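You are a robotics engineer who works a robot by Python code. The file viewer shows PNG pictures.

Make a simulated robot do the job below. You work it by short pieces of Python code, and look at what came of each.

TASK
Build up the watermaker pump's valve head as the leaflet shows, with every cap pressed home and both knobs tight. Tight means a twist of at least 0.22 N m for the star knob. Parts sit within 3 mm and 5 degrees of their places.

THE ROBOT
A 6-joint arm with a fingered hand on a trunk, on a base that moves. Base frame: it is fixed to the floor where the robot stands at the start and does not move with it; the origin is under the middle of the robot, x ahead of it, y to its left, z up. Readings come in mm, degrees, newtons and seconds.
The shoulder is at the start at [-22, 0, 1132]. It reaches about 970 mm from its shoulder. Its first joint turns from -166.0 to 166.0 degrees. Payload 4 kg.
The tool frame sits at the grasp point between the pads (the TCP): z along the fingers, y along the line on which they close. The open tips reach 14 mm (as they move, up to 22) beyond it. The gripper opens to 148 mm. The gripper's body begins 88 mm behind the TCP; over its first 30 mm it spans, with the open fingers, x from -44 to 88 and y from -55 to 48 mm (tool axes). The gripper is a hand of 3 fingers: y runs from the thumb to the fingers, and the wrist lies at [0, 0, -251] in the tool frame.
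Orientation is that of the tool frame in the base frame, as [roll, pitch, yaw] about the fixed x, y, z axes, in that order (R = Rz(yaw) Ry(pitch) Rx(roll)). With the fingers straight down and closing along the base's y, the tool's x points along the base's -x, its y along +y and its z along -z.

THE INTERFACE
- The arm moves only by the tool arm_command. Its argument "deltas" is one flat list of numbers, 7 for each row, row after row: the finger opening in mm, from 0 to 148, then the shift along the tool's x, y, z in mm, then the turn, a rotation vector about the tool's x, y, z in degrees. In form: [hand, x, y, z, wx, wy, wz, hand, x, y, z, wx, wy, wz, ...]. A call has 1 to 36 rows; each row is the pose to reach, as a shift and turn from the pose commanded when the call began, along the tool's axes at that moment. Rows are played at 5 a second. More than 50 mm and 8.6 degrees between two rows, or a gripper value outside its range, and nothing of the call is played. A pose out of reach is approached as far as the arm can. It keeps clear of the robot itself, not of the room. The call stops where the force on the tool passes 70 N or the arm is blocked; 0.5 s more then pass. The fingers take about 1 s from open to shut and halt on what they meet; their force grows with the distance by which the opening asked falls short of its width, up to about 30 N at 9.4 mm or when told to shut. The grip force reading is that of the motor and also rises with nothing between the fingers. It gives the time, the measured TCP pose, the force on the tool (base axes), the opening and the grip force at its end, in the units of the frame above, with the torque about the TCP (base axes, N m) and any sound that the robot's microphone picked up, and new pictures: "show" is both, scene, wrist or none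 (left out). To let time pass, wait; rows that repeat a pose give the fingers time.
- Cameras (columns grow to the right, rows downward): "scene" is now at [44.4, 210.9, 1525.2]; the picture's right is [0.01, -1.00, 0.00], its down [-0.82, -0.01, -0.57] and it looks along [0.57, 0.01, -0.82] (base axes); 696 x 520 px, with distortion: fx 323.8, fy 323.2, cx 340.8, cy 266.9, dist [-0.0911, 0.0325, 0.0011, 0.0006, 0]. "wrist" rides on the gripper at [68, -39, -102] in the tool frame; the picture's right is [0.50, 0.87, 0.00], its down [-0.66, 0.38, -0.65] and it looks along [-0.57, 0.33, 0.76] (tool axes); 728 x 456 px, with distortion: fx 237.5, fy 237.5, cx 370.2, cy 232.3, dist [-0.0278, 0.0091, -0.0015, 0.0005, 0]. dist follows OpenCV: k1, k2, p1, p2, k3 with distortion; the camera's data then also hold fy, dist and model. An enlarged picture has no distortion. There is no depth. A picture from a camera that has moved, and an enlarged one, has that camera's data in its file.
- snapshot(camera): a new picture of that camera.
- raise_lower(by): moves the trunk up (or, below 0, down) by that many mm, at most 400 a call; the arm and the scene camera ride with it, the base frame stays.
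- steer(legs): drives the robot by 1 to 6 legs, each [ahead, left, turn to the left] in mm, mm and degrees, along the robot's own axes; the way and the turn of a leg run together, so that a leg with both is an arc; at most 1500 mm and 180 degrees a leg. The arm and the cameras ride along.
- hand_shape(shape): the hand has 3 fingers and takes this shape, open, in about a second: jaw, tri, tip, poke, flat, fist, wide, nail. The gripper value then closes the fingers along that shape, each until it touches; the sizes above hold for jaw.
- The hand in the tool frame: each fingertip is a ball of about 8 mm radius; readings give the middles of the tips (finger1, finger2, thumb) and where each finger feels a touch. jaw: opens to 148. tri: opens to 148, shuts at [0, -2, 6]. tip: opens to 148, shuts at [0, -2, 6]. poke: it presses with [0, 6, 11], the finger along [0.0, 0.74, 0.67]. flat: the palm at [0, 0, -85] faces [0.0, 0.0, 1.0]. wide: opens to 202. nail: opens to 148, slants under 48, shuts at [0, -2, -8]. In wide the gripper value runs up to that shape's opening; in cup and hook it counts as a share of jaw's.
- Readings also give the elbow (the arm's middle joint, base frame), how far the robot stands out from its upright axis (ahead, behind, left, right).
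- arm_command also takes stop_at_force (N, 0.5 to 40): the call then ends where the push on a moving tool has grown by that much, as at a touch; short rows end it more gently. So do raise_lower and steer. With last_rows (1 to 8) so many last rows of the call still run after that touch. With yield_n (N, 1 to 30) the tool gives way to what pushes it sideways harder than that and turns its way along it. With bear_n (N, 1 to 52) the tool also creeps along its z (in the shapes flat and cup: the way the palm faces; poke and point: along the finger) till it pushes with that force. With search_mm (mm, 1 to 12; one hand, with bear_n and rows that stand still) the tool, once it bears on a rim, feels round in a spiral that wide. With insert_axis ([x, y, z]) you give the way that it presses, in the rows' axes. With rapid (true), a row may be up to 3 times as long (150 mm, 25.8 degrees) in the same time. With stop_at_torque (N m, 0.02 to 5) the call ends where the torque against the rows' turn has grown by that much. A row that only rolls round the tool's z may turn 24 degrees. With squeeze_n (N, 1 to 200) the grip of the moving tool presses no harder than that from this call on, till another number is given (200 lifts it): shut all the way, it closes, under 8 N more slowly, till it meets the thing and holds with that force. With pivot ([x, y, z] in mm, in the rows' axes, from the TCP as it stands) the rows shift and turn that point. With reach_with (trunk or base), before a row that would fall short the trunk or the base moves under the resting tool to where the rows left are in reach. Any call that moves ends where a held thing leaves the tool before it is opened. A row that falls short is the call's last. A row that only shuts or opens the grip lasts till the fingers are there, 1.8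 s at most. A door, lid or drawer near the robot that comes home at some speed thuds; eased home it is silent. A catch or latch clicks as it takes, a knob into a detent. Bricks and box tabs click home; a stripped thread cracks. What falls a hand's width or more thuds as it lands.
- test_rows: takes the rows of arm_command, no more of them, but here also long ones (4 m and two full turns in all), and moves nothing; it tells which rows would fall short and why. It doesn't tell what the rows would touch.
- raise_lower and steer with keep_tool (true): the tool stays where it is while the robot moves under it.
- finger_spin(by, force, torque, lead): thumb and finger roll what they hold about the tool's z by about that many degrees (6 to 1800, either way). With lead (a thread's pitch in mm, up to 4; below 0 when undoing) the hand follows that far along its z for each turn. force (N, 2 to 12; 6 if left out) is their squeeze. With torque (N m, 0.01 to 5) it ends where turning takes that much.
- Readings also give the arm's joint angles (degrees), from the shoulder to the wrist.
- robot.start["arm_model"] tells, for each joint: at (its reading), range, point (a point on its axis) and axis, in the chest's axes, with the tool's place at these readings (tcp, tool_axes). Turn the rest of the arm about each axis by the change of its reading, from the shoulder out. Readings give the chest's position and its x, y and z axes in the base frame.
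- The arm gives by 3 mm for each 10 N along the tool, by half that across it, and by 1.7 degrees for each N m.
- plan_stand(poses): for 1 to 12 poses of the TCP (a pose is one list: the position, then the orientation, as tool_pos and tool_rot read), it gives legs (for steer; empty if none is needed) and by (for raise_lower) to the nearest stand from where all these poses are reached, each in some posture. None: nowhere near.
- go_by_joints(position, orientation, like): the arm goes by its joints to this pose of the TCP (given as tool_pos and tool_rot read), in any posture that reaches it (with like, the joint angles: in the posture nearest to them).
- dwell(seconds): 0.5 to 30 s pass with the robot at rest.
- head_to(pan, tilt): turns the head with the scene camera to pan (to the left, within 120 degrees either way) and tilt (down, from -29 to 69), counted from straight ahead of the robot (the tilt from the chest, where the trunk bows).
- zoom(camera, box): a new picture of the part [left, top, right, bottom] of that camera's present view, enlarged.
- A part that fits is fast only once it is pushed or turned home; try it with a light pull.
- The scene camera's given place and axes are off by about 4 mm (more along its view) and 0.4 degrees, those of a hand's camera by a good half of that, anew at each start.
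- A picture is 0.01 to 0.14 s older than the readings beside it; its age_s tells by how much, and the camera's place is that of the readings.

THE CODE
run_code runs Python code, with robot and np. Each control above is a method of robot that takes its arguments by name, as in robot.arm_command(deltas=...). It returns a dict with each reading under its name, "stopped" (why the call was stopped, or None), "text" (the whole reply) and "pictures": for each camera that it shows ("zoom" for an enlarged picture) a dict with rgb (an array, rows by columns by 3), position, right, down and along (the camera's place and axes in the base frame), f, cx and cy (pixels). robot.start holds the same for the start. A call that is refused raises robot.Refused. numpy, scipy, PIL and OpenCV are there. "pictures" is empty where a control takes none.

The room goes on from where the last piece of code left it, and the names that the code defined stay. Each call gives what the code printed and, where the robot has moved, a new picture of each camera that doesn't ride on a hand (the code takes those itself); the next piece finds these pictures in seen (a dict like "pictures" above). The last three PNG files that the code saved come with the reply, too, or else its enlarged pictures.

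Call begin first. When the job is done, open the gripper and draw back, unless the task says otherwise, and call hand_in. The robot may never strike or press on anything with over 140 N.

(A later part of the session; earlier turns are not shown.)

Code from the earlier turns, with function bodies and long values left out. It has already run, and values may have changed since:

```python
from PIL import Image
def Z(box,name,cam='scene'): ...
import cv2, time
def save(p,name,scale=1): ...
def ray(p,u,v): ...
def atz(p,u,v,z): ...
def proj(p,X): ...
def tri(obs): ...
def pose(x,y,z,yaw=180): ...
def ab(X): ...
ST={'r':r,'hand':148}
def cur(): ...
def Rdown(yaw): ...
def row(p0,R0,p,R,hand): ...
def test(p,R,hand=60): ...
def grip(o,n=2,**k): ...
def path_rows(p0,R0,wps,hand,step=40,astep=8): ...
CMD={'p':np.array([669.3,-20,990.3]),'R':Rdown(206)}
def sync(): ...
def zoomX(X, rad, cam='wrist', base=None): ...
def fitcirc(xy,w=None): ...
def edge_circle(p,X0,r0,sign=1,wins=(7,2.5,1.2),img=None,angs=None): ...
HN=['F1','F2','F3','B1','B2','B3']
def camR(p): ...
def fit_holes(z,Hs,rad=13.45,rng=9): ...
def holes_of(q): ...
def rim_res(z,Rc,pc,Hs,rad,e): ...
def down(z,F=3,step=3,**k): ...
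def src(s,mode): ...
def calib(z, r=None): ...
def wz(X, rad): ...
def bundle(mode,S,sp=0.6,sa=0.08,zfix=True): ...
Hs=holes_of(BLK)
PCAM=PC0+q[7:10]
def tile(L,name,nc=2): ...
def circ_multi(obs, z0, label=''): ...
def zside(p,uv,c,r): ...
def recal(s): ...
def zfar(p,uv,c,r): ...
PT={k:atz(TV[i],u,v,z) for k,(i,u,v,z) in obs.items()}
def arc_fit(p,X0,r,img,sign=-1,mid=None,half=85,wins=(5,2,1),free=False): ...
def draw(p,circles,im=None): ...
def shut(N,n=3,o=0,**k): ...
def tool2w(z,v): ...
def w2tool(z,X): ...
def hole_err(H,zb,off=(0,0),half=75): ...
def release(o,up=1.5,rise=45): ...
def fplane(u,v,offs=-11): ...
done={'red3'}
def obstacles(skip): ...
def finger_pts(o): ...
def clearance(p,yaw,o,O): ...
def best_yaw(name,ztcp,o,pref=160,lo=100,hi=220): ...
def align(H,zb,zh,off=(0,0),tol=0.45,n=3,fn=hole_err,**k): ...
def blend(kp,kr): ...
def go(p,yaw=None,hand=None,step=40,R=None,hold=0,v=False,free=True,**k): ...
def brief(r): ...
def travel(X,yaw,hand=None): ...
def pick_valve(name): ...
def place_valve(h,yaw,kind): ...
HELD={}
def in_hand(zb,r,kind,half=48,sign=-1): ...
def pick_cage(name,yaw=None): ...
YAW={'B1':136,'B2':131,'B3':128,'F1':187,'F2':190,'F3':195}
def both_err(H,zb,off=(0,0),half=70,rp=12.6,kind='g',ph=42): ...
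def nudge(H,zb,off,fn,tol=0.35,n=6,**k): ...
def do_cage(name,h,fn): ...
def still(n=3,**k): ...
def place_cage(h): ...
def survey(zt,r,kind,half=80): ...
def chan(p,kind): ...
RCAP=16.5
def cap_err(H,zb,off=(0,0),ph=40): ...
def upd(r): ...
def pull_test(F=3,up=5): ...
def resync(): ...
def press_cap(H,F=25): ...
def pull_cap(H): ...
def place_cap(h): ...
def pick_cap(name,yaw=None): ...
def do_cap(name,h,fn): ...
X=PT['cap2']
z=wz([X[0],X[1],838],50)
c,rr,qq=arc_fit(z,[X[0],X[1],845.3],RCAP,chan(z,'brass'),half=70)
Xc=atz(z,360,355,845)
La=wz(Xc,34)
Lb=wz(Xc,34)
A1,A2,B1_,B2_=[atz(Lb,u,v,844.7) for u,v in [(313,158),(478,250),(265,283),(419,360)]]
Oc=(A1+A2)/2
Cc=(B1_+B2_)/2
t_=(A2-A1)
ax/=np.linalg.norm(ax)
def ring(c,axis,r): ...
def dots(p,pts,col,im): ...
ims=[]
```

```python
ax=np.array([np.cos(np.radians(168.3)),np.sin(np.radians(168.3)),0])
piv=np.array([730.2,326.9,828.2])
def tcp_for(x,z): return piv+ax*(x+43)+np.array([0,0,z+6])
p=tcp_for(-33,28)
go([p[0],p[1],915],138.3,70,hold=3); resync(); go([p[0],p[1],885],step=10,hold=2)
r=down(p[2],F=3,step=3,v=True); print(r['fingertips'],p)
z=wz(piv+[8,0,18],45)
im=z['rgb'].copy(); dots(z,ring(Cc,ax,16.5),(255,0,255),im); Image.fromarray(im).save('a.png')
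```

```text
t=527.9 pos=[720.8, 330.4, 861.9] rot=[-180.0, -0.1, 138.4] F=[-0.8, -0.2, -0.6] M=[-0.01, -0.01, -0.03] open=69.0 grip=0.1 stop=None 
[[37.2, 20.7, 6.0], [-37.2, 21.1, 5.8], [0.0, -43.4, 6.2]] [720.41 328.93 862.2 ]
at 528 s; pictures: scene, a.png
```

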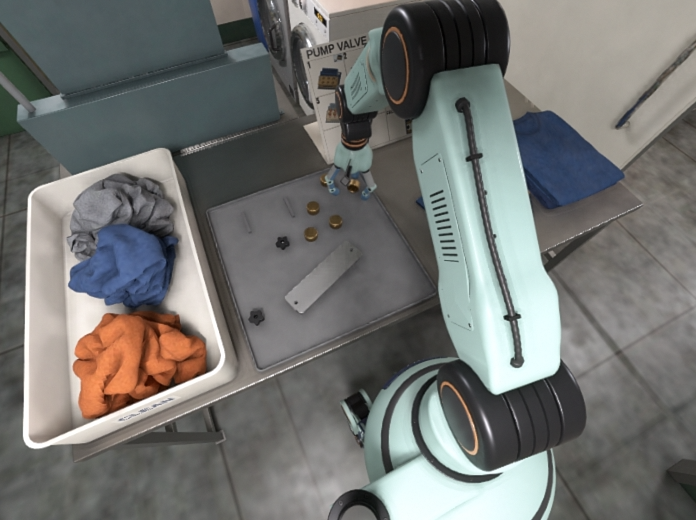

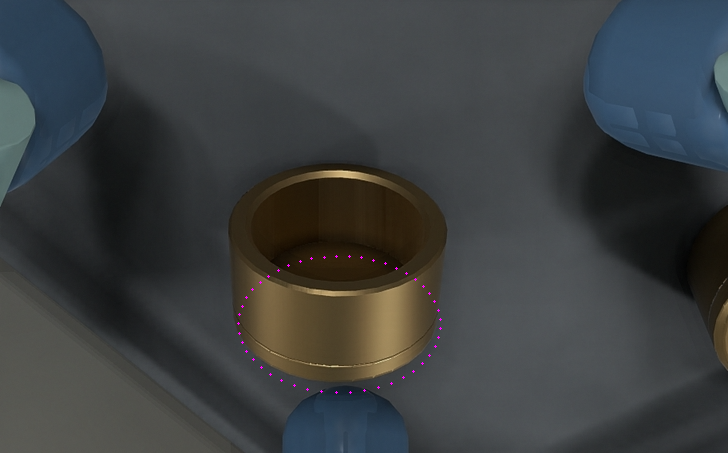

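```python
lat=np.array([np.cos(np.radians(78.3)),np.sin(np.radians(78.3)),0])*-1.0
def play(pts,hand=None,**k):
    hand=ST['hand'] if hand is None else hand
    p0,R0=CMD['p'],CMD['R']
    r=upd(robot.arm_command(deltas=[x for p in pts for x in row(p0,R0,np.array(p),R0,hand)],**k))
    CMD['p']=np.array(pts[-1],float) if not r['stopped'] else cur()[0]
    return r
def arc(th):
    t=np.radians(th); s=28-8*t
    return tcp_for(-27*np.cos(t)+s*np.sin(t),27*np.sin(t)+s*np.cos(t))+lat
r=play([tcp_for(x,28)+lat for x in (-31.5,-30,-28.5,-27)]+[arc(t) for t in np.arange(2,21,2)],stop_at_force=6); brief(r)
za=wz(piv+[0,0,18],40); save(za,'a')
```

```text
t=531.1 pos=[704.4, 333.9, 866.5] rot=[-180.0, 0.0, 138.4] F=[1.1, -0.2, -0.2] M=[0.01, -0.03, -0.03] open=69.2 grip=0.1 stop=None
at 531 s; pictures: scene, a.png
```

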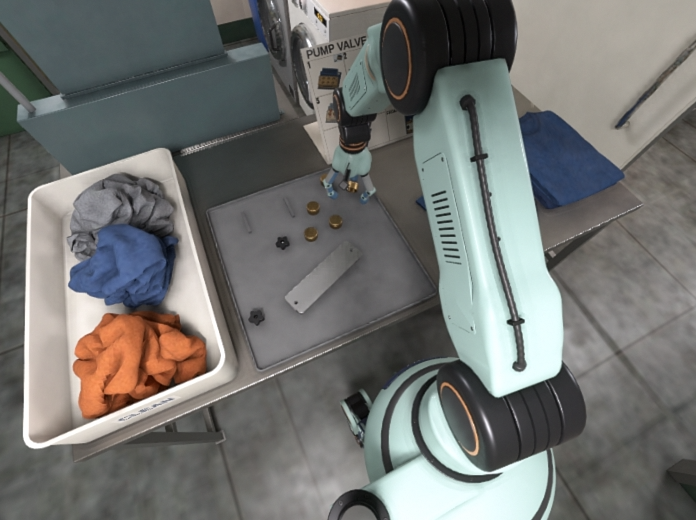

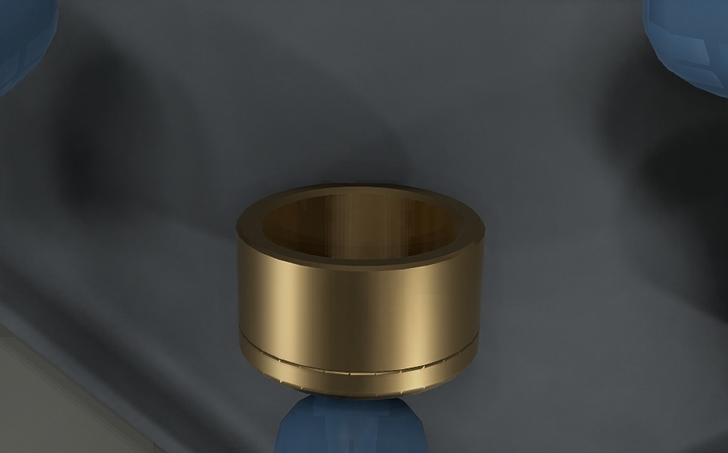

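```python
r=play([arc(t) for t in np.arange(22,49,2)],stop_at_force=6); brief(r)
r=upd(robot.dwell(seconds=1)); 
za=wz(piv+[-10,0,12],50); save(za,'a')
```

```text
t=534.2 pos=[691.0, 335.8, 866.4] rot=[-180.0, -0.1, 138.4] F=[0.1, 0.1, 0.4] M=[0.07, -0.01, 0.0] open=69.2 grip=0.1 stop=None
at 535 s; pictures: scene, a.png
```

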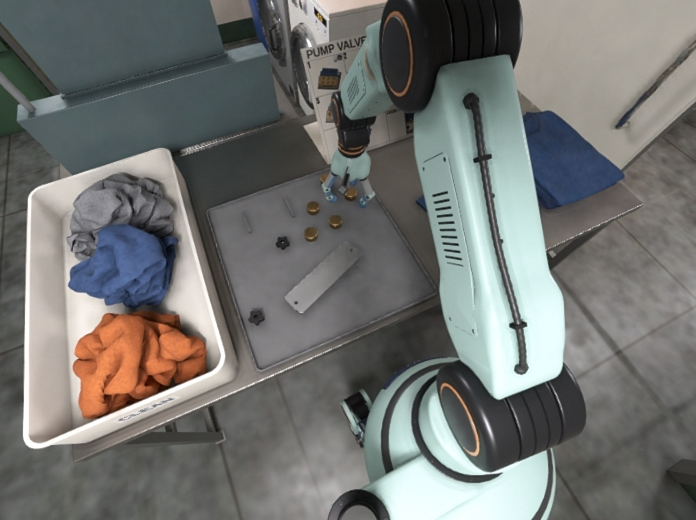

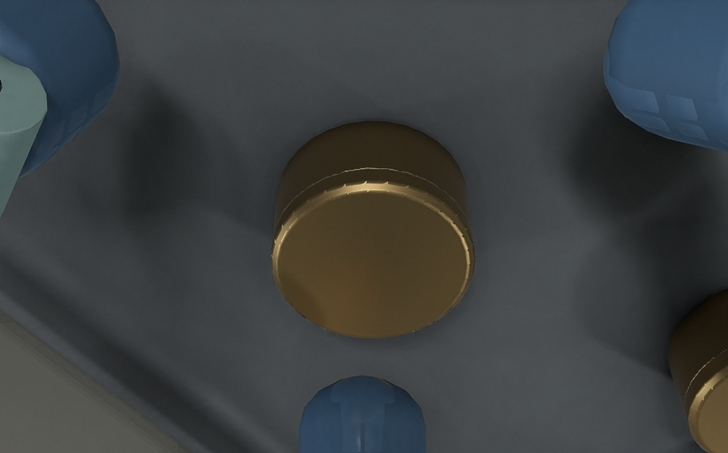

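```python
c,rr,qq=arc_fit(za,atz(za,372,262,845.3),RCAP,chan(za,'brass'),half=70); print(c,qq); PT['cap2']=c
def pick_cap(name,yaw=None):
    if yaw is None: yaw,cl=best_yaw(name,844,44)
    X=PT[name]
    if np.linalg.norm(CMD['p'][:2]-X[:2])>45: travel(X,yaw,44)
    else: go([*CMD['p'][:2],900],step=10); go([X[0],X[1],900],yaw,44,hold=2); resync()
    go([X[0],X[1],884],yaw,44,step=25,hold=3)
    z=wz([X[0],X[1],838],34); c,rr,qq=arc_fit(z,[X[0],X[1],845.3],RCAP,chan(z,'brass'),half=70); print(name,yaw,'found',c,c-X,qq,'est-cmd',z['tp']-CMD['p'])
    im=draw(z,[(c,rr,(0,255,0)),([c[0],c[1],828.2],RCAP,(255,0,255))])
    if qq<0.6: tile([im],'fail'); raise RuntimeError('no fit')
    CMD['p']=z['tp'].copy()
    go([c[0],c[1],856],step=7,hold=1)
    r=down(837,F=2.5,step=2); assert r['stopped'] and r['tool_pos'][2]<846.5
    go(CMD['p']+[0,0,1.3],hold=1)
    r=shut(8,n=4); brief(r)
    r=go([c[0],c[1],852],step=3,hold=2,v=True); assert 24<r['opening']<35 and not r['stopped']
    r=go([c[0],c[1],890],step=8,hold=1,v=True); done.add(name); assert 24<r['opening']<35 and not r['stopped']
    HELD['zb']=16.2
    HELD['off'],qq,im2=in_hand(HELD['zb'],RCAP,'brass',half=42)
    return [im,im2]
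I=pick_cap('cap2'); tile(I,'a')
```

```text
[714.23 332.48 845.3 ] 1.0
cap2 160 found [715.34 333.61 845.3 ] [1.12 1.13 0.  ] 1.0 est-cmd [ 0.36 -1.69 -1.13]
t=542.8 pos=[716.3, 335.3, 839.4] rot=[-179.9, -0.1, 160.3] F=[0.1, -0.6, 1.3] M=[0.02, 0.02, -0.04] open=43.3 grip=0.1 stop=stopped in row 10: the force on the tool changed by as much as was ask {'touch': [[24.5, 14.8, 15.2], None, None]}
t=544.6 pos=[715.0, 334.1, 840.0] rot=[-179.9, -0.1, 160.3] F=[0.0, 0.07, 0.37] M=[-0.01, -0.02, -0.01] open=28.0 grip=5.5 stop=None {'touch': [[13.0, 8.0, 6.0], [-15.6, 7.9, 5.9], [-0.4, -17.1, 6.5]]}
t=546.1 pos=[716.8, 335.4, 851.3] rot=[-179.9, -0.1, 160.3] F=[-0.32, 0.07, -0.51] M=[0.01, -0.02, -0.02] open=27.7 grip=7.6 stop=None {'touch': [[12.9, 7.3, 6.4], [-15.6, 6.7, 5.4], [-0.4, -17.0, 5.5]]}
t=547.5 pos=[716.8, 334.6, 890.1] rot=[-179.8, -0.1, 160.2] F=[-0.3, 0.9, -1.1] M=[0.06, -0.02, 0.0] open=28.0 grip=8.0 stop=None {'touch': [[12.4, 7.6, 5.4], [-14.1, 6.8, 5.6], [-1.6, -17.5, 6.2]]}
  in hand [-1.93 -0.18] q 1.0
at 548 s; pictures: scene, a.png
```

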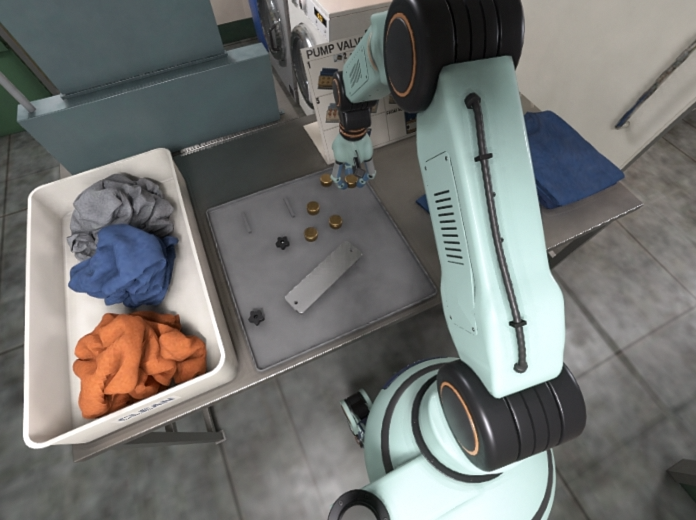

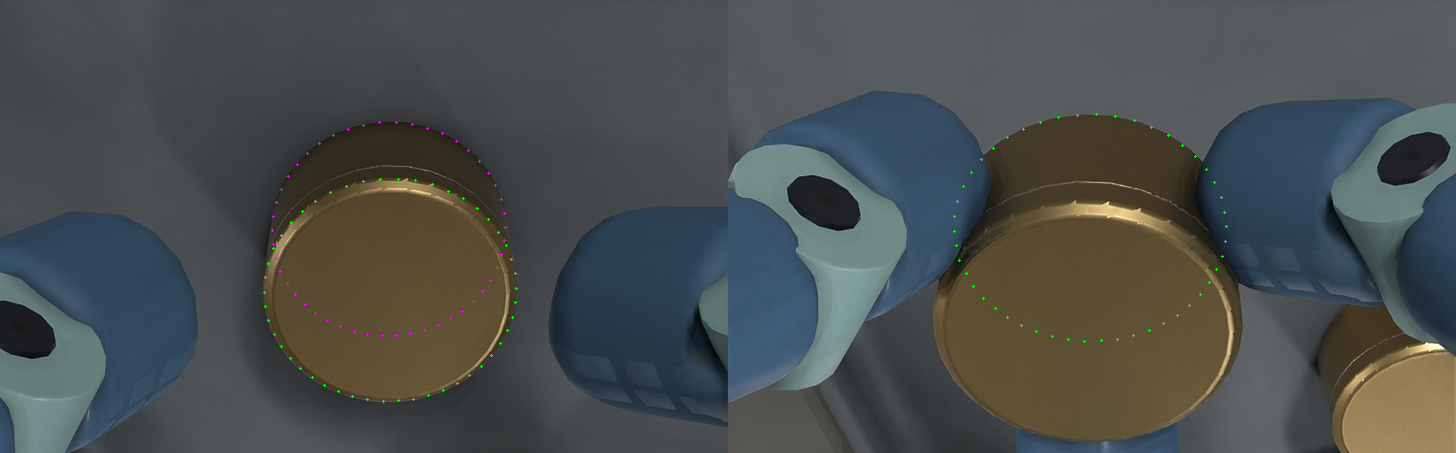

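```python
def touch_centre(n=4):
    T=[]
    for i in range(n):
        r=upd(robot.dwell(seconds=0.5))
        if r.get('touch') and all(t is not None for t in r['touch']): T.append(r['touch'])
    T=np.mean(T,0); A=2*(T[1:,:2]-T[0,:2]); b=(T[1:,:2]**2).sum(1)-(T[0,:2]**2).sum()
    c=np.linalg.solve(A,b); return c,np.linalg.norm(T[0,:2]-c)
def refine_zb():
    c,rr=touch_centre(); B=np.array([*HELD['off'],HELD['zb']]); d=B-PCAM; 
    t=((c-B[:2])@d[:2])/(d[:2]@d[:2]); B2=B+t*d*0.8
    print('  touch centre',c,round(rr,1),'->',B2); HELD['off']=B2[:2]; HELD['zb']=B2[2]
refine_zb()
J,ok=place_cap('B3'); tile(J,'a'); print(ok)
```

```text
touch centre [-1.02 -1.3 ] 16.4 -> [-0.99 -0.7  14.64]
   off [-1.09 -1.65] q 0.79 top-hole [-0.29 -0.5 ] 0.74  err [ 0.57 -0.45] q 0.79 z 930.8
   off [-1.09 -1.39] q 0.64 top-hole [-0.31 -0.49] 0.87  err [ 0.29 -0.55] q 0.64 z 930.9
   off [-1.38 -3.55] q 0.71 top-hole [-0.25 -0.51] 0.77  err [1.39 0.89] q 0.71 z 931.0
   off [-0.2  -4.29] q 0.71 top-hole [-0.24 -0.56] 0.74  err [1.04 0.53] q 0.71 z 931.1
   off [-1.43 -6.36] q 0.71 top-hole [-0.28 -0.56] 0.74  err [1.81 1.84] q 0.71 z 930.3
t=561.7 pos=[726.6, -48.9, 912.7] rot=[179.9, 0.1, 128.2] F=[0.4, 0.0, 0.0] M=[-0.05, -0.01, 0.03] open=28.9 grip=8.4 stop=stopped in row 12: the force on the tool changed by as much as was ask {'touch': [[12.6, 8.5, 5.9], [-14.0, 6.6, 6.4], [-1.1, -17.2, 4.8]]}
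bottom at 898.0595220651608
t=568.0 pos=[726.9, -50.5, 897.2] rot=[179.8, -0.1, 128.0] F=[-0.02, 0.13, 1.12] M=[-0.03, -0.04, 0.05] open=29.6 grip=8.2 stop=stopped in row 3: it sank and bears again, or is held from two sides;  {'touch': [[14.1, 8.2, 5.4], [-14.4, 6.8, 5.1], [-0.6, -16.3, 5.3]], 'the tool went since the first touch': [-0.7, -1.3, -13.6]}
bottom at 882.5595220651608
   *** heard snap at 569.3 [727.0, -50.6, 896.8] [0.6, -0.2, -0.7]
t=569.3 pos=[727.0, -50.6, 896.8] rot=[179.8, -0.1, 128.0] F=[-0.14, -0.25, 0.48] M=[-0.01, 0.0, 0.01] open=45.0 grip=0.2 stop=None {'heard': 'snap'}
t=575.5 pos=[725.2, -52.4, 915.0] rot=[179.8, -0.1, 128.0] F=[0.8, -0.3, 0.7] M=[-0.03, 0.02, 0.01] open=5.6 grip=7.9 stop=stopped in row 8: the force on the tool changed by as much as was aske 
t=577.4 pos=[724.4, -53.0, 915.2] rot=[179.8, 0.2, 128.0] F=[-1.43, 0.4, 21.72] M=[-0.08, 0.11, -0.01] open=3.4 grip=0.0 stop=None {'touch': [[6.2, 1.7, 11.4], [-6.5, 2.4, 11.8], [0.5, -7.8, 14.2]]}
   cap top before/after press 900.0 900.9000000000001
t=584.6 pos=[725.6, -50.8, 900.7] rot=[179.8, -0.1, 127.9] F=[-1.1, 0.5, 0.4] M=[-0.02, 0.0, -0.02] open=29.0 grip=8.8 stop=stopped in row 3: the force on the tool changed by as much as was aske {'touch': [[14.1, 8.3, 4.0], [-15.1, 8.1, 5.0], [-0.9, -16.0, 5.0]]}
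   fast: True
t=586.0 pos=[725.4, -50.8, 901.3] rot=[179.8, -0.1, 127.9] F=[0.08, 0.13, -0.31] M=[0.0, -0.01, 0.0] open=42.6 grip=0.1 stop=None 
True
at 588 s; pictures: scene, a.png
```

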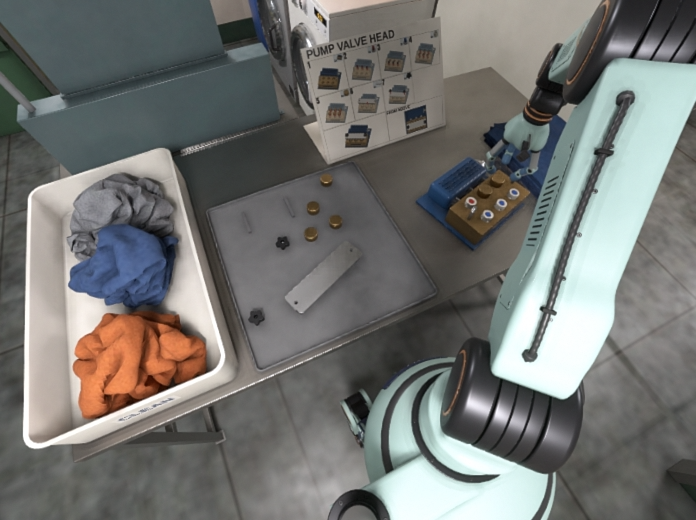

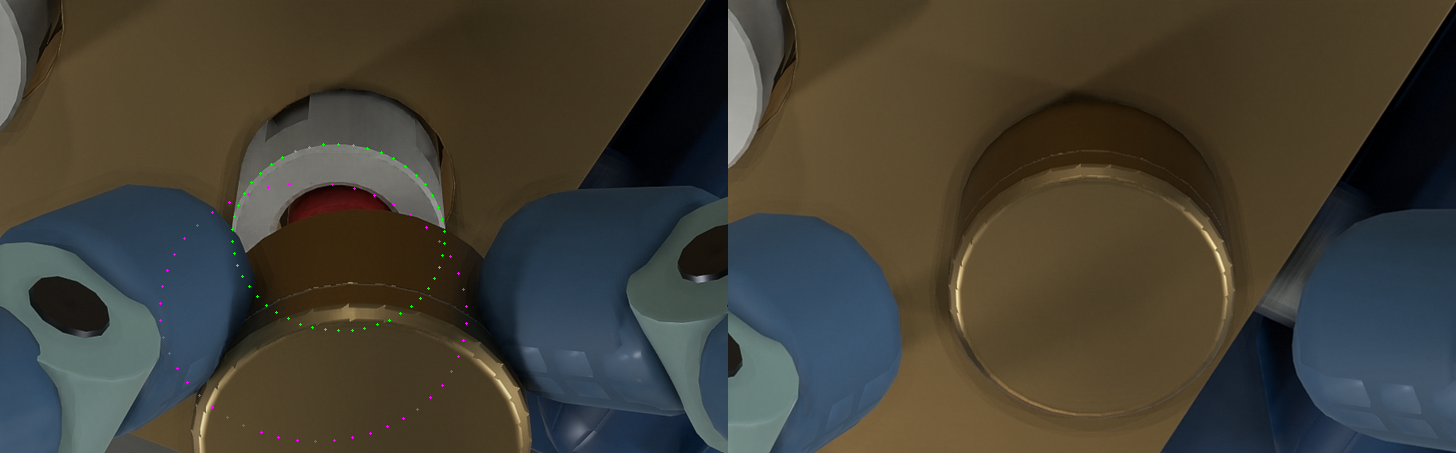

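```python
def cap_err(H,zb,off=(0,0)):
    z=wz([H[0],H[1],H[2]+18],32)
    d=z['position'][:2]-H[:2]; mid=np.degrees(np.arctan2(d[1],d[0]))
    c,rr,qq=arc_fit(z,[H[0],H[1],897.3],12.6,chan(z,'white'),sign=-1,mid=mid,half=55,wins=(2.5,1.2,0.7))
    b=tool2w(z,[off[0],off[1],zb]); z['b']=b
    return c[:2]-b[:2],qq,z,c
def press_cap(H,F=27):
    go([H[0],H[1],938],hand=7,hold=3)
    go([H[0],H[1],924],step=6,hold=1)
    r=down(908,F=2,step=2); z1=r['tool_pos'][2]
    r=still(8,bear_n=F); brief(r); z2=r['tool_pos'][2]
    print('   cap top before/after press',z1-15,z2-14.3)
    go(CMD['p']+[0,0,30],step=6,hold=1); resync()
    return z2
def do_cap(name,h,fn):
    I=pick_cap(name); refine_zb(); J,ok=place_cap(h); tile(I+J,fn); assert ok
do_cap('cap1','B1','a')
```

```text
cap1 160 found [764.73 399.94 845.3 ] [ 3.52  0.1  -1.2 ] 1.0 est-cmd [ 0.73 -0.5   0.45]
t=596.9 pos=[765.1, 402.1, 847.3] rot=[-179.8, 0.0, 160.0] F=[-0.8, 0.3, 0.6] M=[0.05, -0.01, 0.03] open=43.1 grip=0.1 stop=stopped in row 7: the force on the tool changed by as much as was aske {'touch': [None, [-27.7, 21.8, 10.8], None]}
Traceback (most recent call last):
  File "code70", line 18, in <module>
    do_cap('cap1','B1','a')
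    ~~~~~~^^^^^^^^^^^^^^^^^
  File "code70", line 17, in do_cap
    I=pick_cap(name); refine_zb(); J,ok=place_cap(h); tile(I+J,fn); assert ok
  File "code68", line 14, in pick_cap
    r=down(837,F=2.5,step=2); assert r['stopped'] and r['tool_pos'][2]<846.5
                                     ^^^^^^^^^^^^^^^^^^^^^^^^^^^^^^^^^^^^^^^
AssertionError
at 597 s; pictures: scene, 688_zoom.png
```

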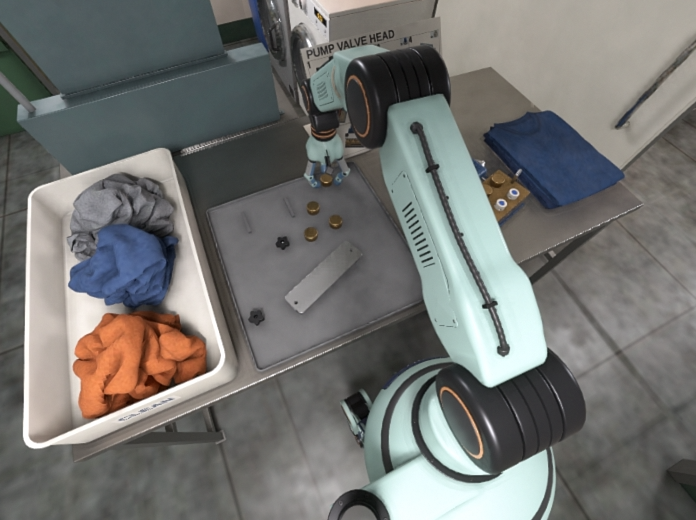

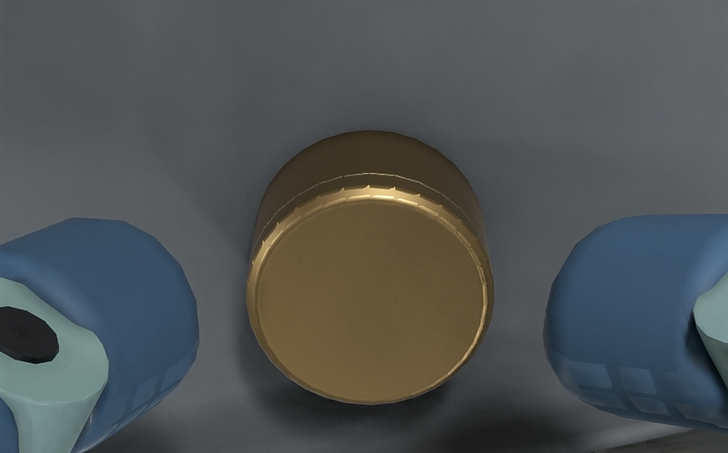

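```python
PT['cap1'][:2]=[764.7,400]
I=pick_cap('cap1',116); refine_zb(); J,ok=place_cap('B1'); tile(I+J,'a'); print(ok)
```

```text
cap1 116 found [765.16 401.24 845.3 ] [ 0.46  1.24 -1.2 ] 1.0 est-cmd [-0.24 -1.04  0.26]
t=605.6 pos=[765.9, 401.3, 839.1] rot=[179.8, 0.4, 116.2] F=[0.0, 0.6, -0.1] M=[0.01, 0.01, 0.0] open=43.4 grip=0.2 stop=stopped in row 10: the force on the tool changed by as much as was ask 
t=608.2 pos=[766.2, 400.5, 840.4] rot=[179.8, 0.4, 116.2] F=[0.07, -0.09, 0.0] M=[-0.02, 0.0, -0.02] open=28.0 grip=6.7 stop=None {'touch': [[13.9, 8.1, 4.7], [-15.8, 8.9, 6.2], [-0.8, -15.2, 5.8]]}
t=609.6 pos=[764.7, 401.2, 852.7] rot=[179.8, 0.4, 116.2] F=[0.38, -0.02, -1.03] M=[0.0, 0.02, -0.03] open=28.8 grip=8.0 stop=None {'touch': [[12.7, 7.5, 5.1], [-15.4, 7.9, 6.5], [-1.5, -16.1, 6.2]]}
t=611.0 pos=[765.6, 402.3, 889.9] rot=[179.8, 0.4, 116.2] F=[-0.1, -0.3, -0.5] M=[0.0, 0.01, -0.04] open=28.8 grip=8.3 stop=None {'touch': [[12.5, 8.2, 5.7], [-16.2, 7.7, 5.2], [-1.0, -15.8, 6.5]]}
  in hand [-2.22  1.81] q 1.0
  touch centre [-1.59  0.17] 16.4 -> [-1.28  1.25 14.63]
  err [0.07 0.1 ] q 1.0 z 930.5
t=623.8 pos=[648.7, 33.9, 898.3] rot=[179.9, 0.3, 135.9] F=[1.0, 0.3, 1.7] M=[-0.01, 0.02, 0.01] open=28.2 grip=8.3 stop=stopped in row 17: the force on the tool changed by as much as was ask {'touch': [[13.4, 6.5, 5.2], [-16.1, 8.0, 4.9], [-1.5, -16.3, 6.1]]}
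bottom at 883.6747537471862
t=625.2 pos=[648.9, 34.1, 898.1] rot=[179.9, 0.3, 135.9] F=[0.28, 0.14, 0.29] M=[-0.01, 0.0, -0.01] open=44.3 grip=0.1 stop=None {'touch': [None, None, [0.9, -39.9, 2.7]]}
   *** heard snap at 630.8 [652.7, 31.8, 916.0] [-1.3, -0.6, -0.2]
t=630.8 pos=[652.7, 31.8, 916.0] rot=[179.9, 0.3, 135.9] F=[-1.3, -0.6, -0.2] M=[0.03, 0.03, 0.02] open=7.7 grip=0.1 stop=stopped in row 6: the force on the tool changed by as much as was aske {'heard': 'snap'}
t=632.5 pos=[651.6, 29.6, 911.9] rot=[-179.7, 0.0, 135.9] F=[-3.3, -3.32, 20.97] M=[-0.17, 0.19, -0.02] open=10.9 grip=8.0 stop=None {'touch': [None, None, [-0.5, -7.4, 10.9]]}
   cap top before/after press 901.0 897.6
t=633.6 pos=[652.7, 31.4, 915.3] rot=[-179.8, -0.3, 136.0] F=[0.6, 0.0, 3.4] M=[0.0, -0.01, 0.01] open=8.1 grip=0.2 stop=stopped in row 4: the held thing left the tool; the commanded pose is  {'touch': [[6.0, 5.9, 14.7], [-7.2, 4.2, 13.9], [-2.2, -10.9, 14.4]]}
t=639.1 pos=[649.9, 32.5, 898.5] rot=[-179.8, -0.3, 136.0] F=[-0.3, 0.7, 0.1] M=[-0.02, 0.0, -0.01] open=28.6 grip=12.3 stop=stopped in row 4: the force on the tool changed by as much as was aske {'touch': [[14.4, 9.0, 3.9], [-16.4, 8.1, 4.7], [-1.4, -15.1, 4.6]]}
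   fast: True
t=640.4 pos=[649.9, 32.5, 899.0] rot=[-179.8, -0.3, 136.0] F=[-0.21, 0.29, -0.44] M=[0.01, -0.01, 0.0] open=45.3 grip=0.0 stop=None 
True
at 642 s; pictures: scene, a.png
```

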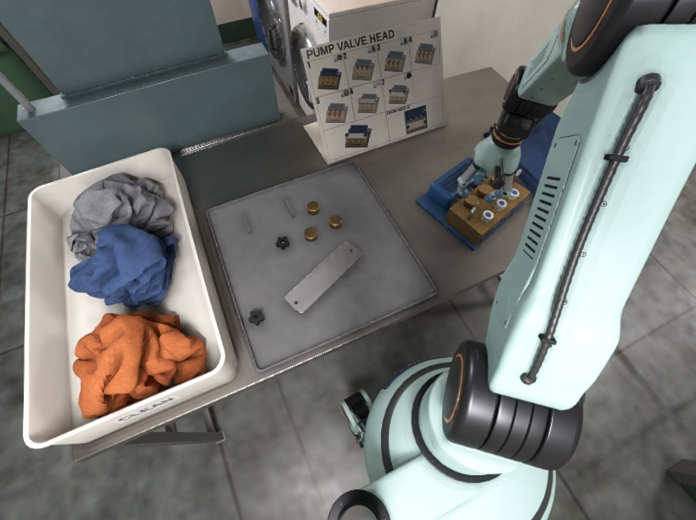

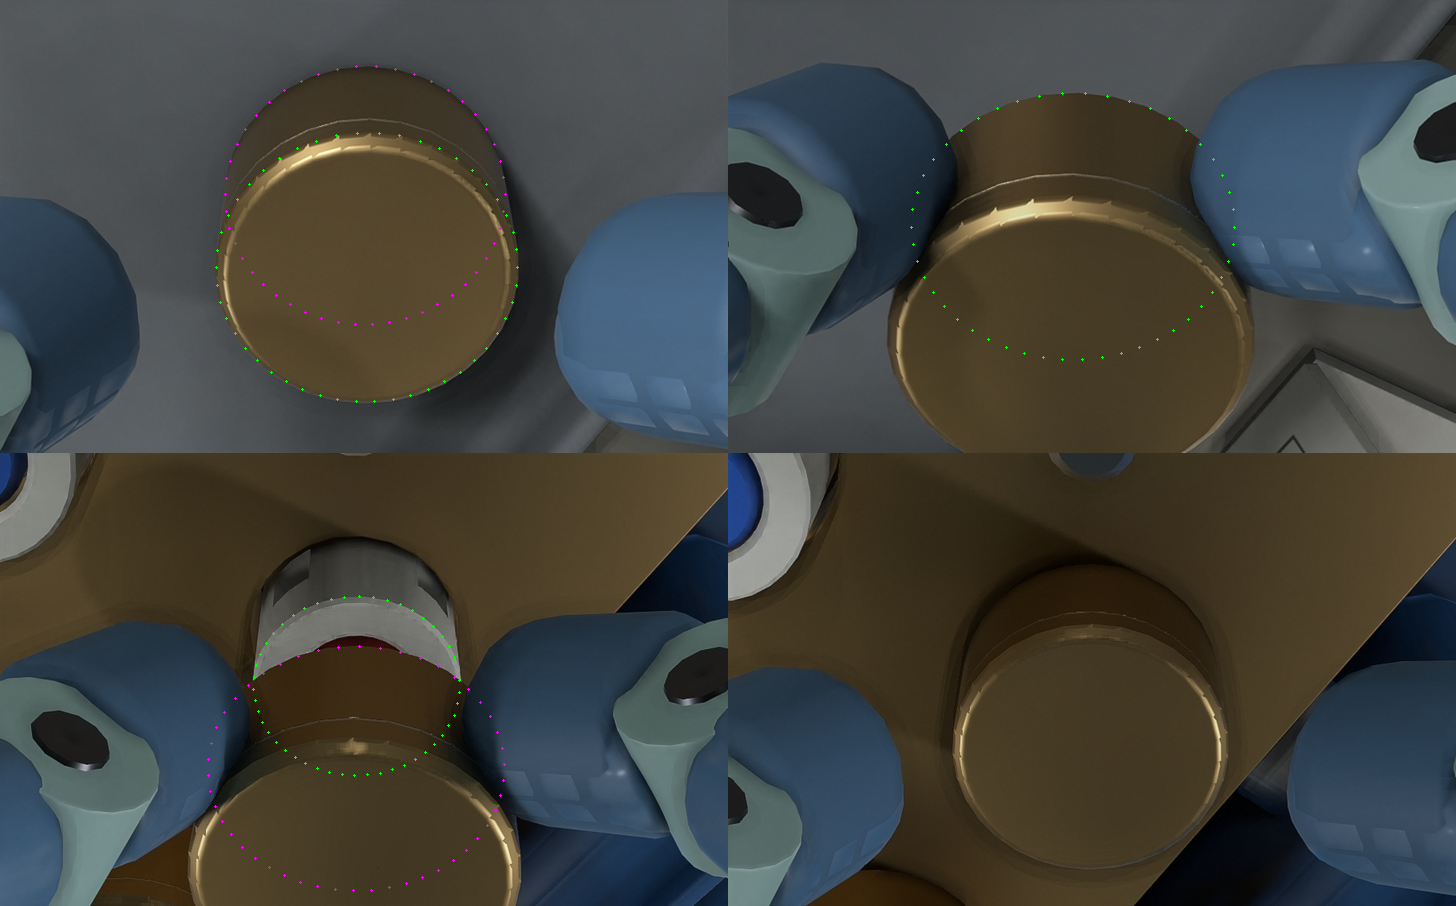

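```python
def press_cap(H,F=25):
    go([H[0],H[1],938],hand=5,hold=3,squeeze_n=25)
    go([H[0],H[1],924],step=6,hold=1)
    r=down(908,F=2,step=2); z1=r['tool_pos'][2]
    r=still(8,bear_n=F); brief(r); z2=r['tool_pos'][2]
    print('   cap top before/after press',z1-15,z2-14.3)
    r=go(CMD['p']+[0,0,30],step=6,hold=1); resync()
    if CMD['p'][2]<930: go([H[0],H[1],936],step=6,hold=1); resync()
    return z2
do_cap('cap4','F3','a')
do_cap('cap3','F2','b')
```

```text
cap4 180 found [621.15 370.58 845.3 ] [-1.16  1.55 -1.2 ] 1.0 est-cmd [ 0.51 -1.46 -0.81]
t=651.2 pos=[622.3, 371.3, 839.7] rot=[180.0, 0.1, 179.9] F=[-0.7, 0.2, 0.1] M=[-0.01, 0.02, 0.02] open=45.5 grip=0.1 stop=stopped in row 10: the force on the tool changed by as much as was ask 
t=653.3 pos=[621.8, 371.7, 840.1] rot=[180.0, 0.2, 179.9] F=[0.17, 0.19, 0.12] M=[0.05, -0.04, -0.02] open=29.8 grip=5.5 stop=None {'touch': [[13.4, 8.5, 5.7], [-14.8, 9.0, 5.6], [0.9, -16.1, 5.8]]}
t=654.7 pos=[620.6, 369.5, 850.7] rot=[180.0, 0.1, 179.9] F=[-0.02, 0.15, -0.91] M=[-0.04, -0.01, 0.02] open=28.0 grip=7.6 stop=None {'touch': [[13.8, 9.0, 5.3], [-13.6, 10.1, 5.5], [0.6, -16.1, 6.3]]}
t=656.1 pos=[622.5, 370.6, 889.0] rot=[180.0, 0.2, 179.9] F=[-0.1, -0.3, -0.6] M=[0.0, 0.0, -0.01] open=28.0 grip=8.5 stop=None {'touch': [[13.6, 8.7, 5.1], [-14.2, 9.6, 5.9], [1.2, -15.9, 6.2]]}
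  in hand [-2.14  1.21] q 1.0
  touch centre [-1.02  0.33] 16.3 -> [-1.16  0.64 14.58]
  err [-0.61 -0.48] q 1.0 z 930.7
  err [ 0.31 -0.51] q 1.0 z 930.3
  err [ 0.32 -0.48] q 1.0 z 930.3
  err [-0.85  0.49] q 1.0 z 929.8
  err [ 0.37 -0.45] q 1.0 z 930.0
t=671.6 pos=[685.0, -87.4, 899.9] rot=[179.9, 0.2, -165.2] F=[-0.1, -0.9, 0.7] M=[0.04, -0.04, -0.01] open=29.6 grip=7.9 stop=stopped in row 17: the force on the tool changed by as much as was ask {'touch': [[13.9, 9.5, 4.7], [-16.3, 10.6, 5.2], [1.0, -16.3, 4.1]]}
bottom at 885.3210591522133
t=673.3 pos=[682.1, -88.6, 900.6] rot=[179.9, 0.1, -165.1] F=[-3.09, -2.49, 1.27] M=[0.08, -0.05, 0.03] open=44.0 grip=0.1 stop=None {'touch': [None, [-37.3, 21.4, 0.0], None]}
   *** heard snap at 678.8 [685.8, -85.1, 916.1] [0.3, 1.6, 1.2]
t=678.8 pos=[685.8, -85.1, 916.1] rot=[180.0, 0.1, -165.2] F=[0.3, 1.6, 1.2] M=[0.01, 0.03, 0.01] open=4.7 grip=0.0 stop=stopped in row 6: the force on the tool changed by as much as was aske {'heard': 'snap'}
t=680.9 pos=[687.1, -88.6, 913.9] rot=[-179.5, 0.4, -165.0] F=[-0.31, -2.14, 20.44] M=[-0.19, -0.03, 0.0] open=8.9 grip=13.2 stop=None {'touch': [None, None, [1.4, -6.1, 9.2]]}
   cap top before/after press 901.1 899.6
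t=682.1 pos=[686.9, -85.1, 914.5] rot=[-180.0, 0.0, -165.2] F=[-0.6, -1.3, 2.1] M=[-0.04, 0.04, -0.01] open=5.5 grip=0.0 stop=stopped in row 4: the held thing left the tool; the commanded pose is  {'touch': [[6.8, 4.5, 15.0], None, [-0.3, -11.1, 15.1]]}
t=687.4 pos=[687.0, -86.5, 907.6] rot=[179.9, 0.0, -165.2] F=[-1.8, -0.8, 1.3] M=[-0.01, 0.03, -0.03] open=44.9 grip=0.1 stop=stopped in row 7: the force on the tool changed by as much as was aske {'touch': [None, [-33.5, 18.1, 6.6], None]}
t=690.8 pos=[687.3, -85.9, 913.1] rot=[-180.0, -0.1, -165.2] F=[-0.8, -0.7, -0.3] M=[-0.02, 0.0, -0.02] open=26.4 grip=9.3 stop=None {'touch': [[16.8, 6.7, 13.8], [-11.5, 6.6, 13.0], [2.2, -17.1, 13.7]]}
   fast: False
t=691.9 pos=[687.3, -85.7, 913.1] rot=[-179.9, -0.1, -165.2] F=[-0.5, 0.6, 1.0] M=[-0.08, 0.03, 0.0] open=26.9 grip=12.0 stop=stopped in row 3: the force on the tool changed by as much as was aske {'touch': [[16.6, 6.8, 13.2], [-12.8, 6.5, 13.0], [1.8, -16.8, 13.4]]}
t=693.2 pos=[687.3, -85.8, 913.0] rot=[179.9, 0.0, -165.2] F=[-0.09, -0.11, -0.21] M=[0.0, 0.02, -0.02] open=42.5 grip=0.0 stop=None 
Traceback (most recent call last):
  File "code72", line 11, in <module>
    do_cap('cap4','F3','a')
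    ~~~~~~^^^^^^^^^^^^^^^^^
  File "code70", line 17, in do_cap
    I=pick_cap(name); refine_zb(); J,ok=place_cap(h); tile(I+J,fn); assert ok
                                                                           ^^
AssertionError
at 695 s; pictures: scene, a.png
```

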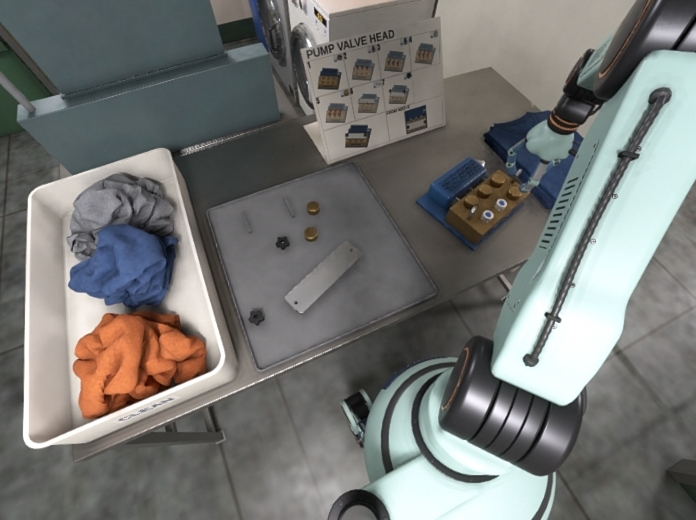

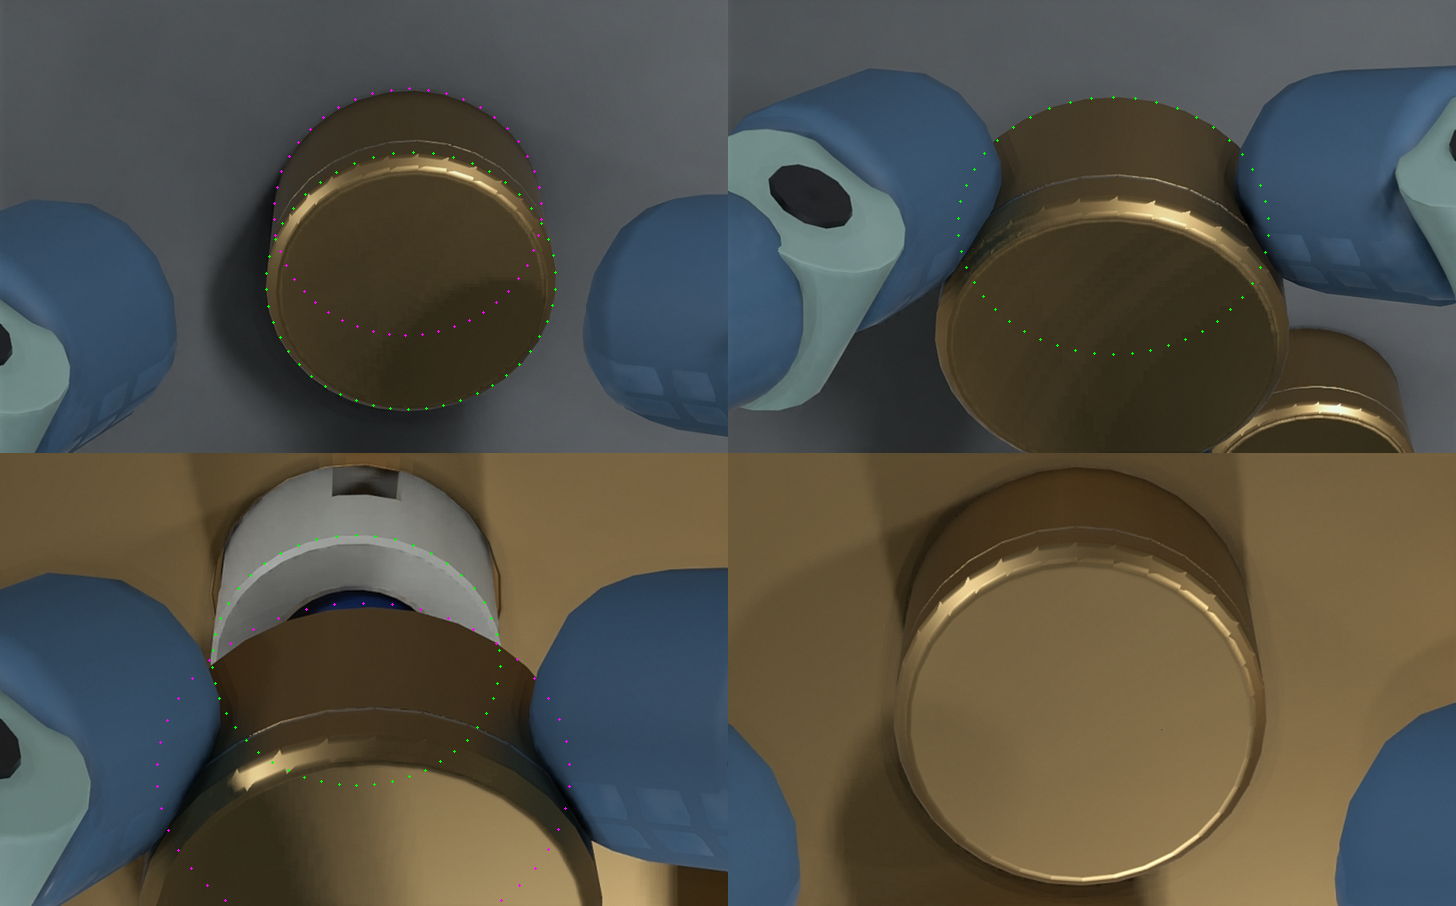

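```python
STUD={'s1':np.array([606.8,44.4,931.]),'s2':np.array([731.0,-96.25,931.])}
def blk_obs(h): return [(Hs[k][0],Hs[k][1],16.5,902.5) for k in HN if k!=h]+[(s[0],s[1],4.5,931) for s in STUD.values()]
for h in ['F1','F2','F3']:
    c=[(round(clearance([*Hs[h][:2],898],y,40,blk_obs(h)),1),y) for y in range(90,226,3)]
    print(h,sorted(c)[::-1][:4])
YAW.update(F3=108,F2=131,F1=156)
def pull_cap(H,o=41):
    go([H[0],H[1],CMD['p'][2]],hand=o,hold=3)
    r=down(901,F=4,step=5); assert r['tool_pos'][2]<904
    r=shut(12,n=4)
    r=pull_test(3,up=5); fast=bool(r['stopped']); print('   fast:',fast)
    if not fast: down(CMD['p'][2]-7,F=4,step=1.5)
    release(o,up=0,rise=40); resync(); return fast
def press_cap(H,F=15):
    go([H[0],H[1],938],hand=5,hold=3,squeeze_n=25)
    go([H[0],H[1],924],step=6,hold=1)
    r=down(908,F=2,step=2); z1=r['tool_pos'][2]
    r=still(5,bear_n=F/2); r=still(6,bear_n=F); brief(r); z2=r['tool_pos'][2]
    print('   cap top before/after press',z1-15,z2-14.3)
    r=go(CMD['p']+[0,0,30],step=6,hold=1); resync()
    if CMD['p'][2]<930: go([H[0],H[1],936],step=6,hold=1); resync()
    return z2
H=Hs['F3']; go([H[0],H[1],975],step=20); go([H[0],H[1],975],108,41,hold=3); resync(); go([H[0],H[1],935],step=15,hold=2)
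print(pull_cap(H))
```

```text
F1 [(np.float64(5.0), 153), (np.float64(3.9), 156), (np.float64(2.7), 150), (np.float64(1.9), 159)]
F2 [(np.float64(2.6), 132), (np.float64(1.5), 129), (np.float64(0.7), 135), (np.float64(-0.3), 126)]
F3 [(np.float64(4.7), 108), (np.float64(4.4), 111), (np.float64(2.7), 225), (np.float64(2.7), 105)]
t=705.7 pos=[685.7, -85.4, 899.4] rot=[-179.9, 0.1, 107.9] F=[-0.4, 0.2, 0.6] M=[-0.07, 0.06, -0.01] open=27.4 grip=8.1 stop=stopped in row 3: the force on the tool changed by as much as was aske {'touch': [[12.7, 6.4, 3.8], [-15.7, 7.0, 4.5], [-1.2, -18.3, 5.6]]}
   fast: True
t=707.1 pos=[685.6, -85.4, 899.8] rot=[-179.9, 0.1, 107.9] F=[0.16, 0.54, -0.37] M=[-0.01, -0.02, 0.01] open=41.1 grip=0.0 stop=None 
True
at 709 s; pictures: scene
```

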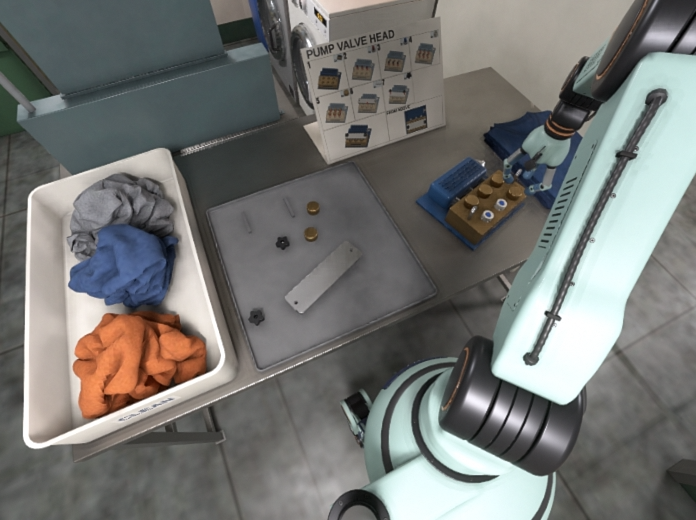

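```python
YAW.update(F1=154)
def place_cap(h):
    H=Hs[h]; yaw=YAW[h]; off=HELD['off']; zb=HELD['zb']
    T=H[:2]-Rdown(yaw).apply([*off,0])[:2]
    travel(T,yaw); r=go([T[0],T[1],950],step=20,hold=2); assert 24<r['opening']<35
    go([T[0],T[1],898+zb+18],step=6,hold=2)
    e,qq,z,c=nudge(H,zb,off,cap_err,tol=0.6,n=3)
    im1=draw(z,[(c,12.6,(0,255,0)),(z['b'],RCAP,(255,0,255))])
    if qq<0.45: return [im1],False
    r=down(894,F=3,step=2,v=True); bot=r['tool_pos'][2]-zb; print('bottom at',bot)
    if 890<=bot<901:
        r=still(3,bear_n=5,search_mm=2); brief(r); bot=r['tool_pos'][2]-zb; print('bottom at',bot)
    if bot>=887.5: return [im1,wz([H[0],H[1],893],32)],False
    release(40,up=0,rise=36); resync()
    press_cap(H); ok=pull_cap(H)
    return [im1,wz([H[0],H[1],893],32)],ok
do_cap('cap3','F2','a')
```

```text
cap3 160 found [664.99 432.57 845.3 ] [-0.17  1.32 -1.2 ] 1.0 est-cmd [-0.04 -0.35  0.1 ]
t=718.9 pos=[664.0, 432.5, 838.8] rot=[-180.0, -0.1, 160.0] F=[0.5, -0.4, 0.6] M=[0.0, -0.01, 0.0] open=45.3 grip=0.1 stop=stopped in row 10: the force on the tool changed by as much as was ask {'touch': [[25.9, 15.1, 14.9], None, None]}
t=721.6 pos=[664.9, 432.3, 840.3] rot=[-180.0, -0.1, 160.0] F=[0.09, 0.0, 0.08] M=[-0.01, -0.02, 0.02] open=29.2 grip=7.8 stop=None {'touch': [[12.4, 7.4, 5.1], [-14.9, 8.5, 4.7], [-1.3, -16.1, 4.8]]}
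t=722.9 pos=[664.6, 432.2, 852.2] rot=[-180.0, -0.1, 160.0] F=[-0.14, -0.23, 0.06] M=[0.01, 0.0, -0.03] open=29.1 grip=7.9 stop=None {'touch': [[13.4, 8.3, 4.5], [-15.2, 8.3, 5.7], [-1.0, -16.1, 4.8]]}
t=724.4 pos=[665.6, 431.8, 890.5] rot=[-180.0, -0.1, 160.0] F=[0.0, 0.0, -1.5] M=[0.0, 0.0, -0.02] open=29.0 grip=7.5 stop=None {'touch': [[11.4, 7.9, 4.9], [-16.2, 7.4, 5.1], [-1.5, -16.0, 5.1]]}
  in hand [-2.77  1.29] q 1.0
  touch centre [-1.67  0.52] 16.6 -> [-1.84  0.75 14.68]
  err [-0.45 -2.43] q 1.0 z 930.5
  err [-0.21 -0.19] q 1.0 z 930.3
t=738.5 pos=[647.1, -43.8, 897.5] rot=[-179.9, -0.1, 131.0] F=[-1.0, 0.2, 0.8] M=[-0.02, 0.01, -0.03] open=28.6 grip=7.8 stop=stopped in row 19: the force on the tool changed by as much as was ask {'touch': [[12.5, 7.9, 6.3], [-15.9, 9.3, 4.6], [-0.9, -15.3, 4.5]]}
bottom at 882.8207927258012
   *** heard snap at 739.9 [647.2, -43.8, 897.3] [0.0, -0.7, 0.2]
t=739.9 pos=[647.2, -43.8, 897.3] rot=[-179.8, -0.1, 131.0] F=[0.1, 0.34, 0.69] M=[0.01, -0.05, -0.02] open=40.4 grip=0.2 stop=None {'heard': 'snap'}
t=745.5 pos=[649.8, -42.5, 914.7] rot=[-179.8, -0.1, 131.0] F=[-0.1, 0.1, 0.9] M=[-0.01, 0.01, 0.0] open=5.6 grip=0.1 stop=stopped in row 6: the force on the tool changed by as much as was aske 
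t=748.5 pos=[650.2, -42.8, 914.5] rot=[-179.9, 0.3, 131.0] F=[-0.67, 0.02, 13.8] M=[-0.01, 0.03, -0.03] open=5.1 grip=0.1 stop=None {'touch': [[6.7, 5.4, 15.0], [-7.5, 5.4, 15.1], [1.0, -10.6, 15.3]]}
   cap top before/after press 899.7 900.2
t=756.4 pos=[647.0, -45.6, 901.0] rot=[-179.9, 0.1, 131.1] F=[-0.4, -0.8, 0.6] M=[0.0, -0.02, 0.02] open=29.8 grip=11.9 stop=stopped in row 3: the force on the tool changed by as much as was aske {'touch': [[13.7, 8.7, 5.4], [-16.3, 8.6, 6.4], [0.1, -16.3, 4.6]]}
   fast: True
t=757.8 pos=[646.9, -45.7, 901.3] rot=[-179.8, 0.0, 131.1] F=[-0.09, 0.22, -0.43] M=[0.0, -0.03, -0.02] open=40.5 grip=0.1 stop=None
at 760 s; pictures: scene, a.png
```

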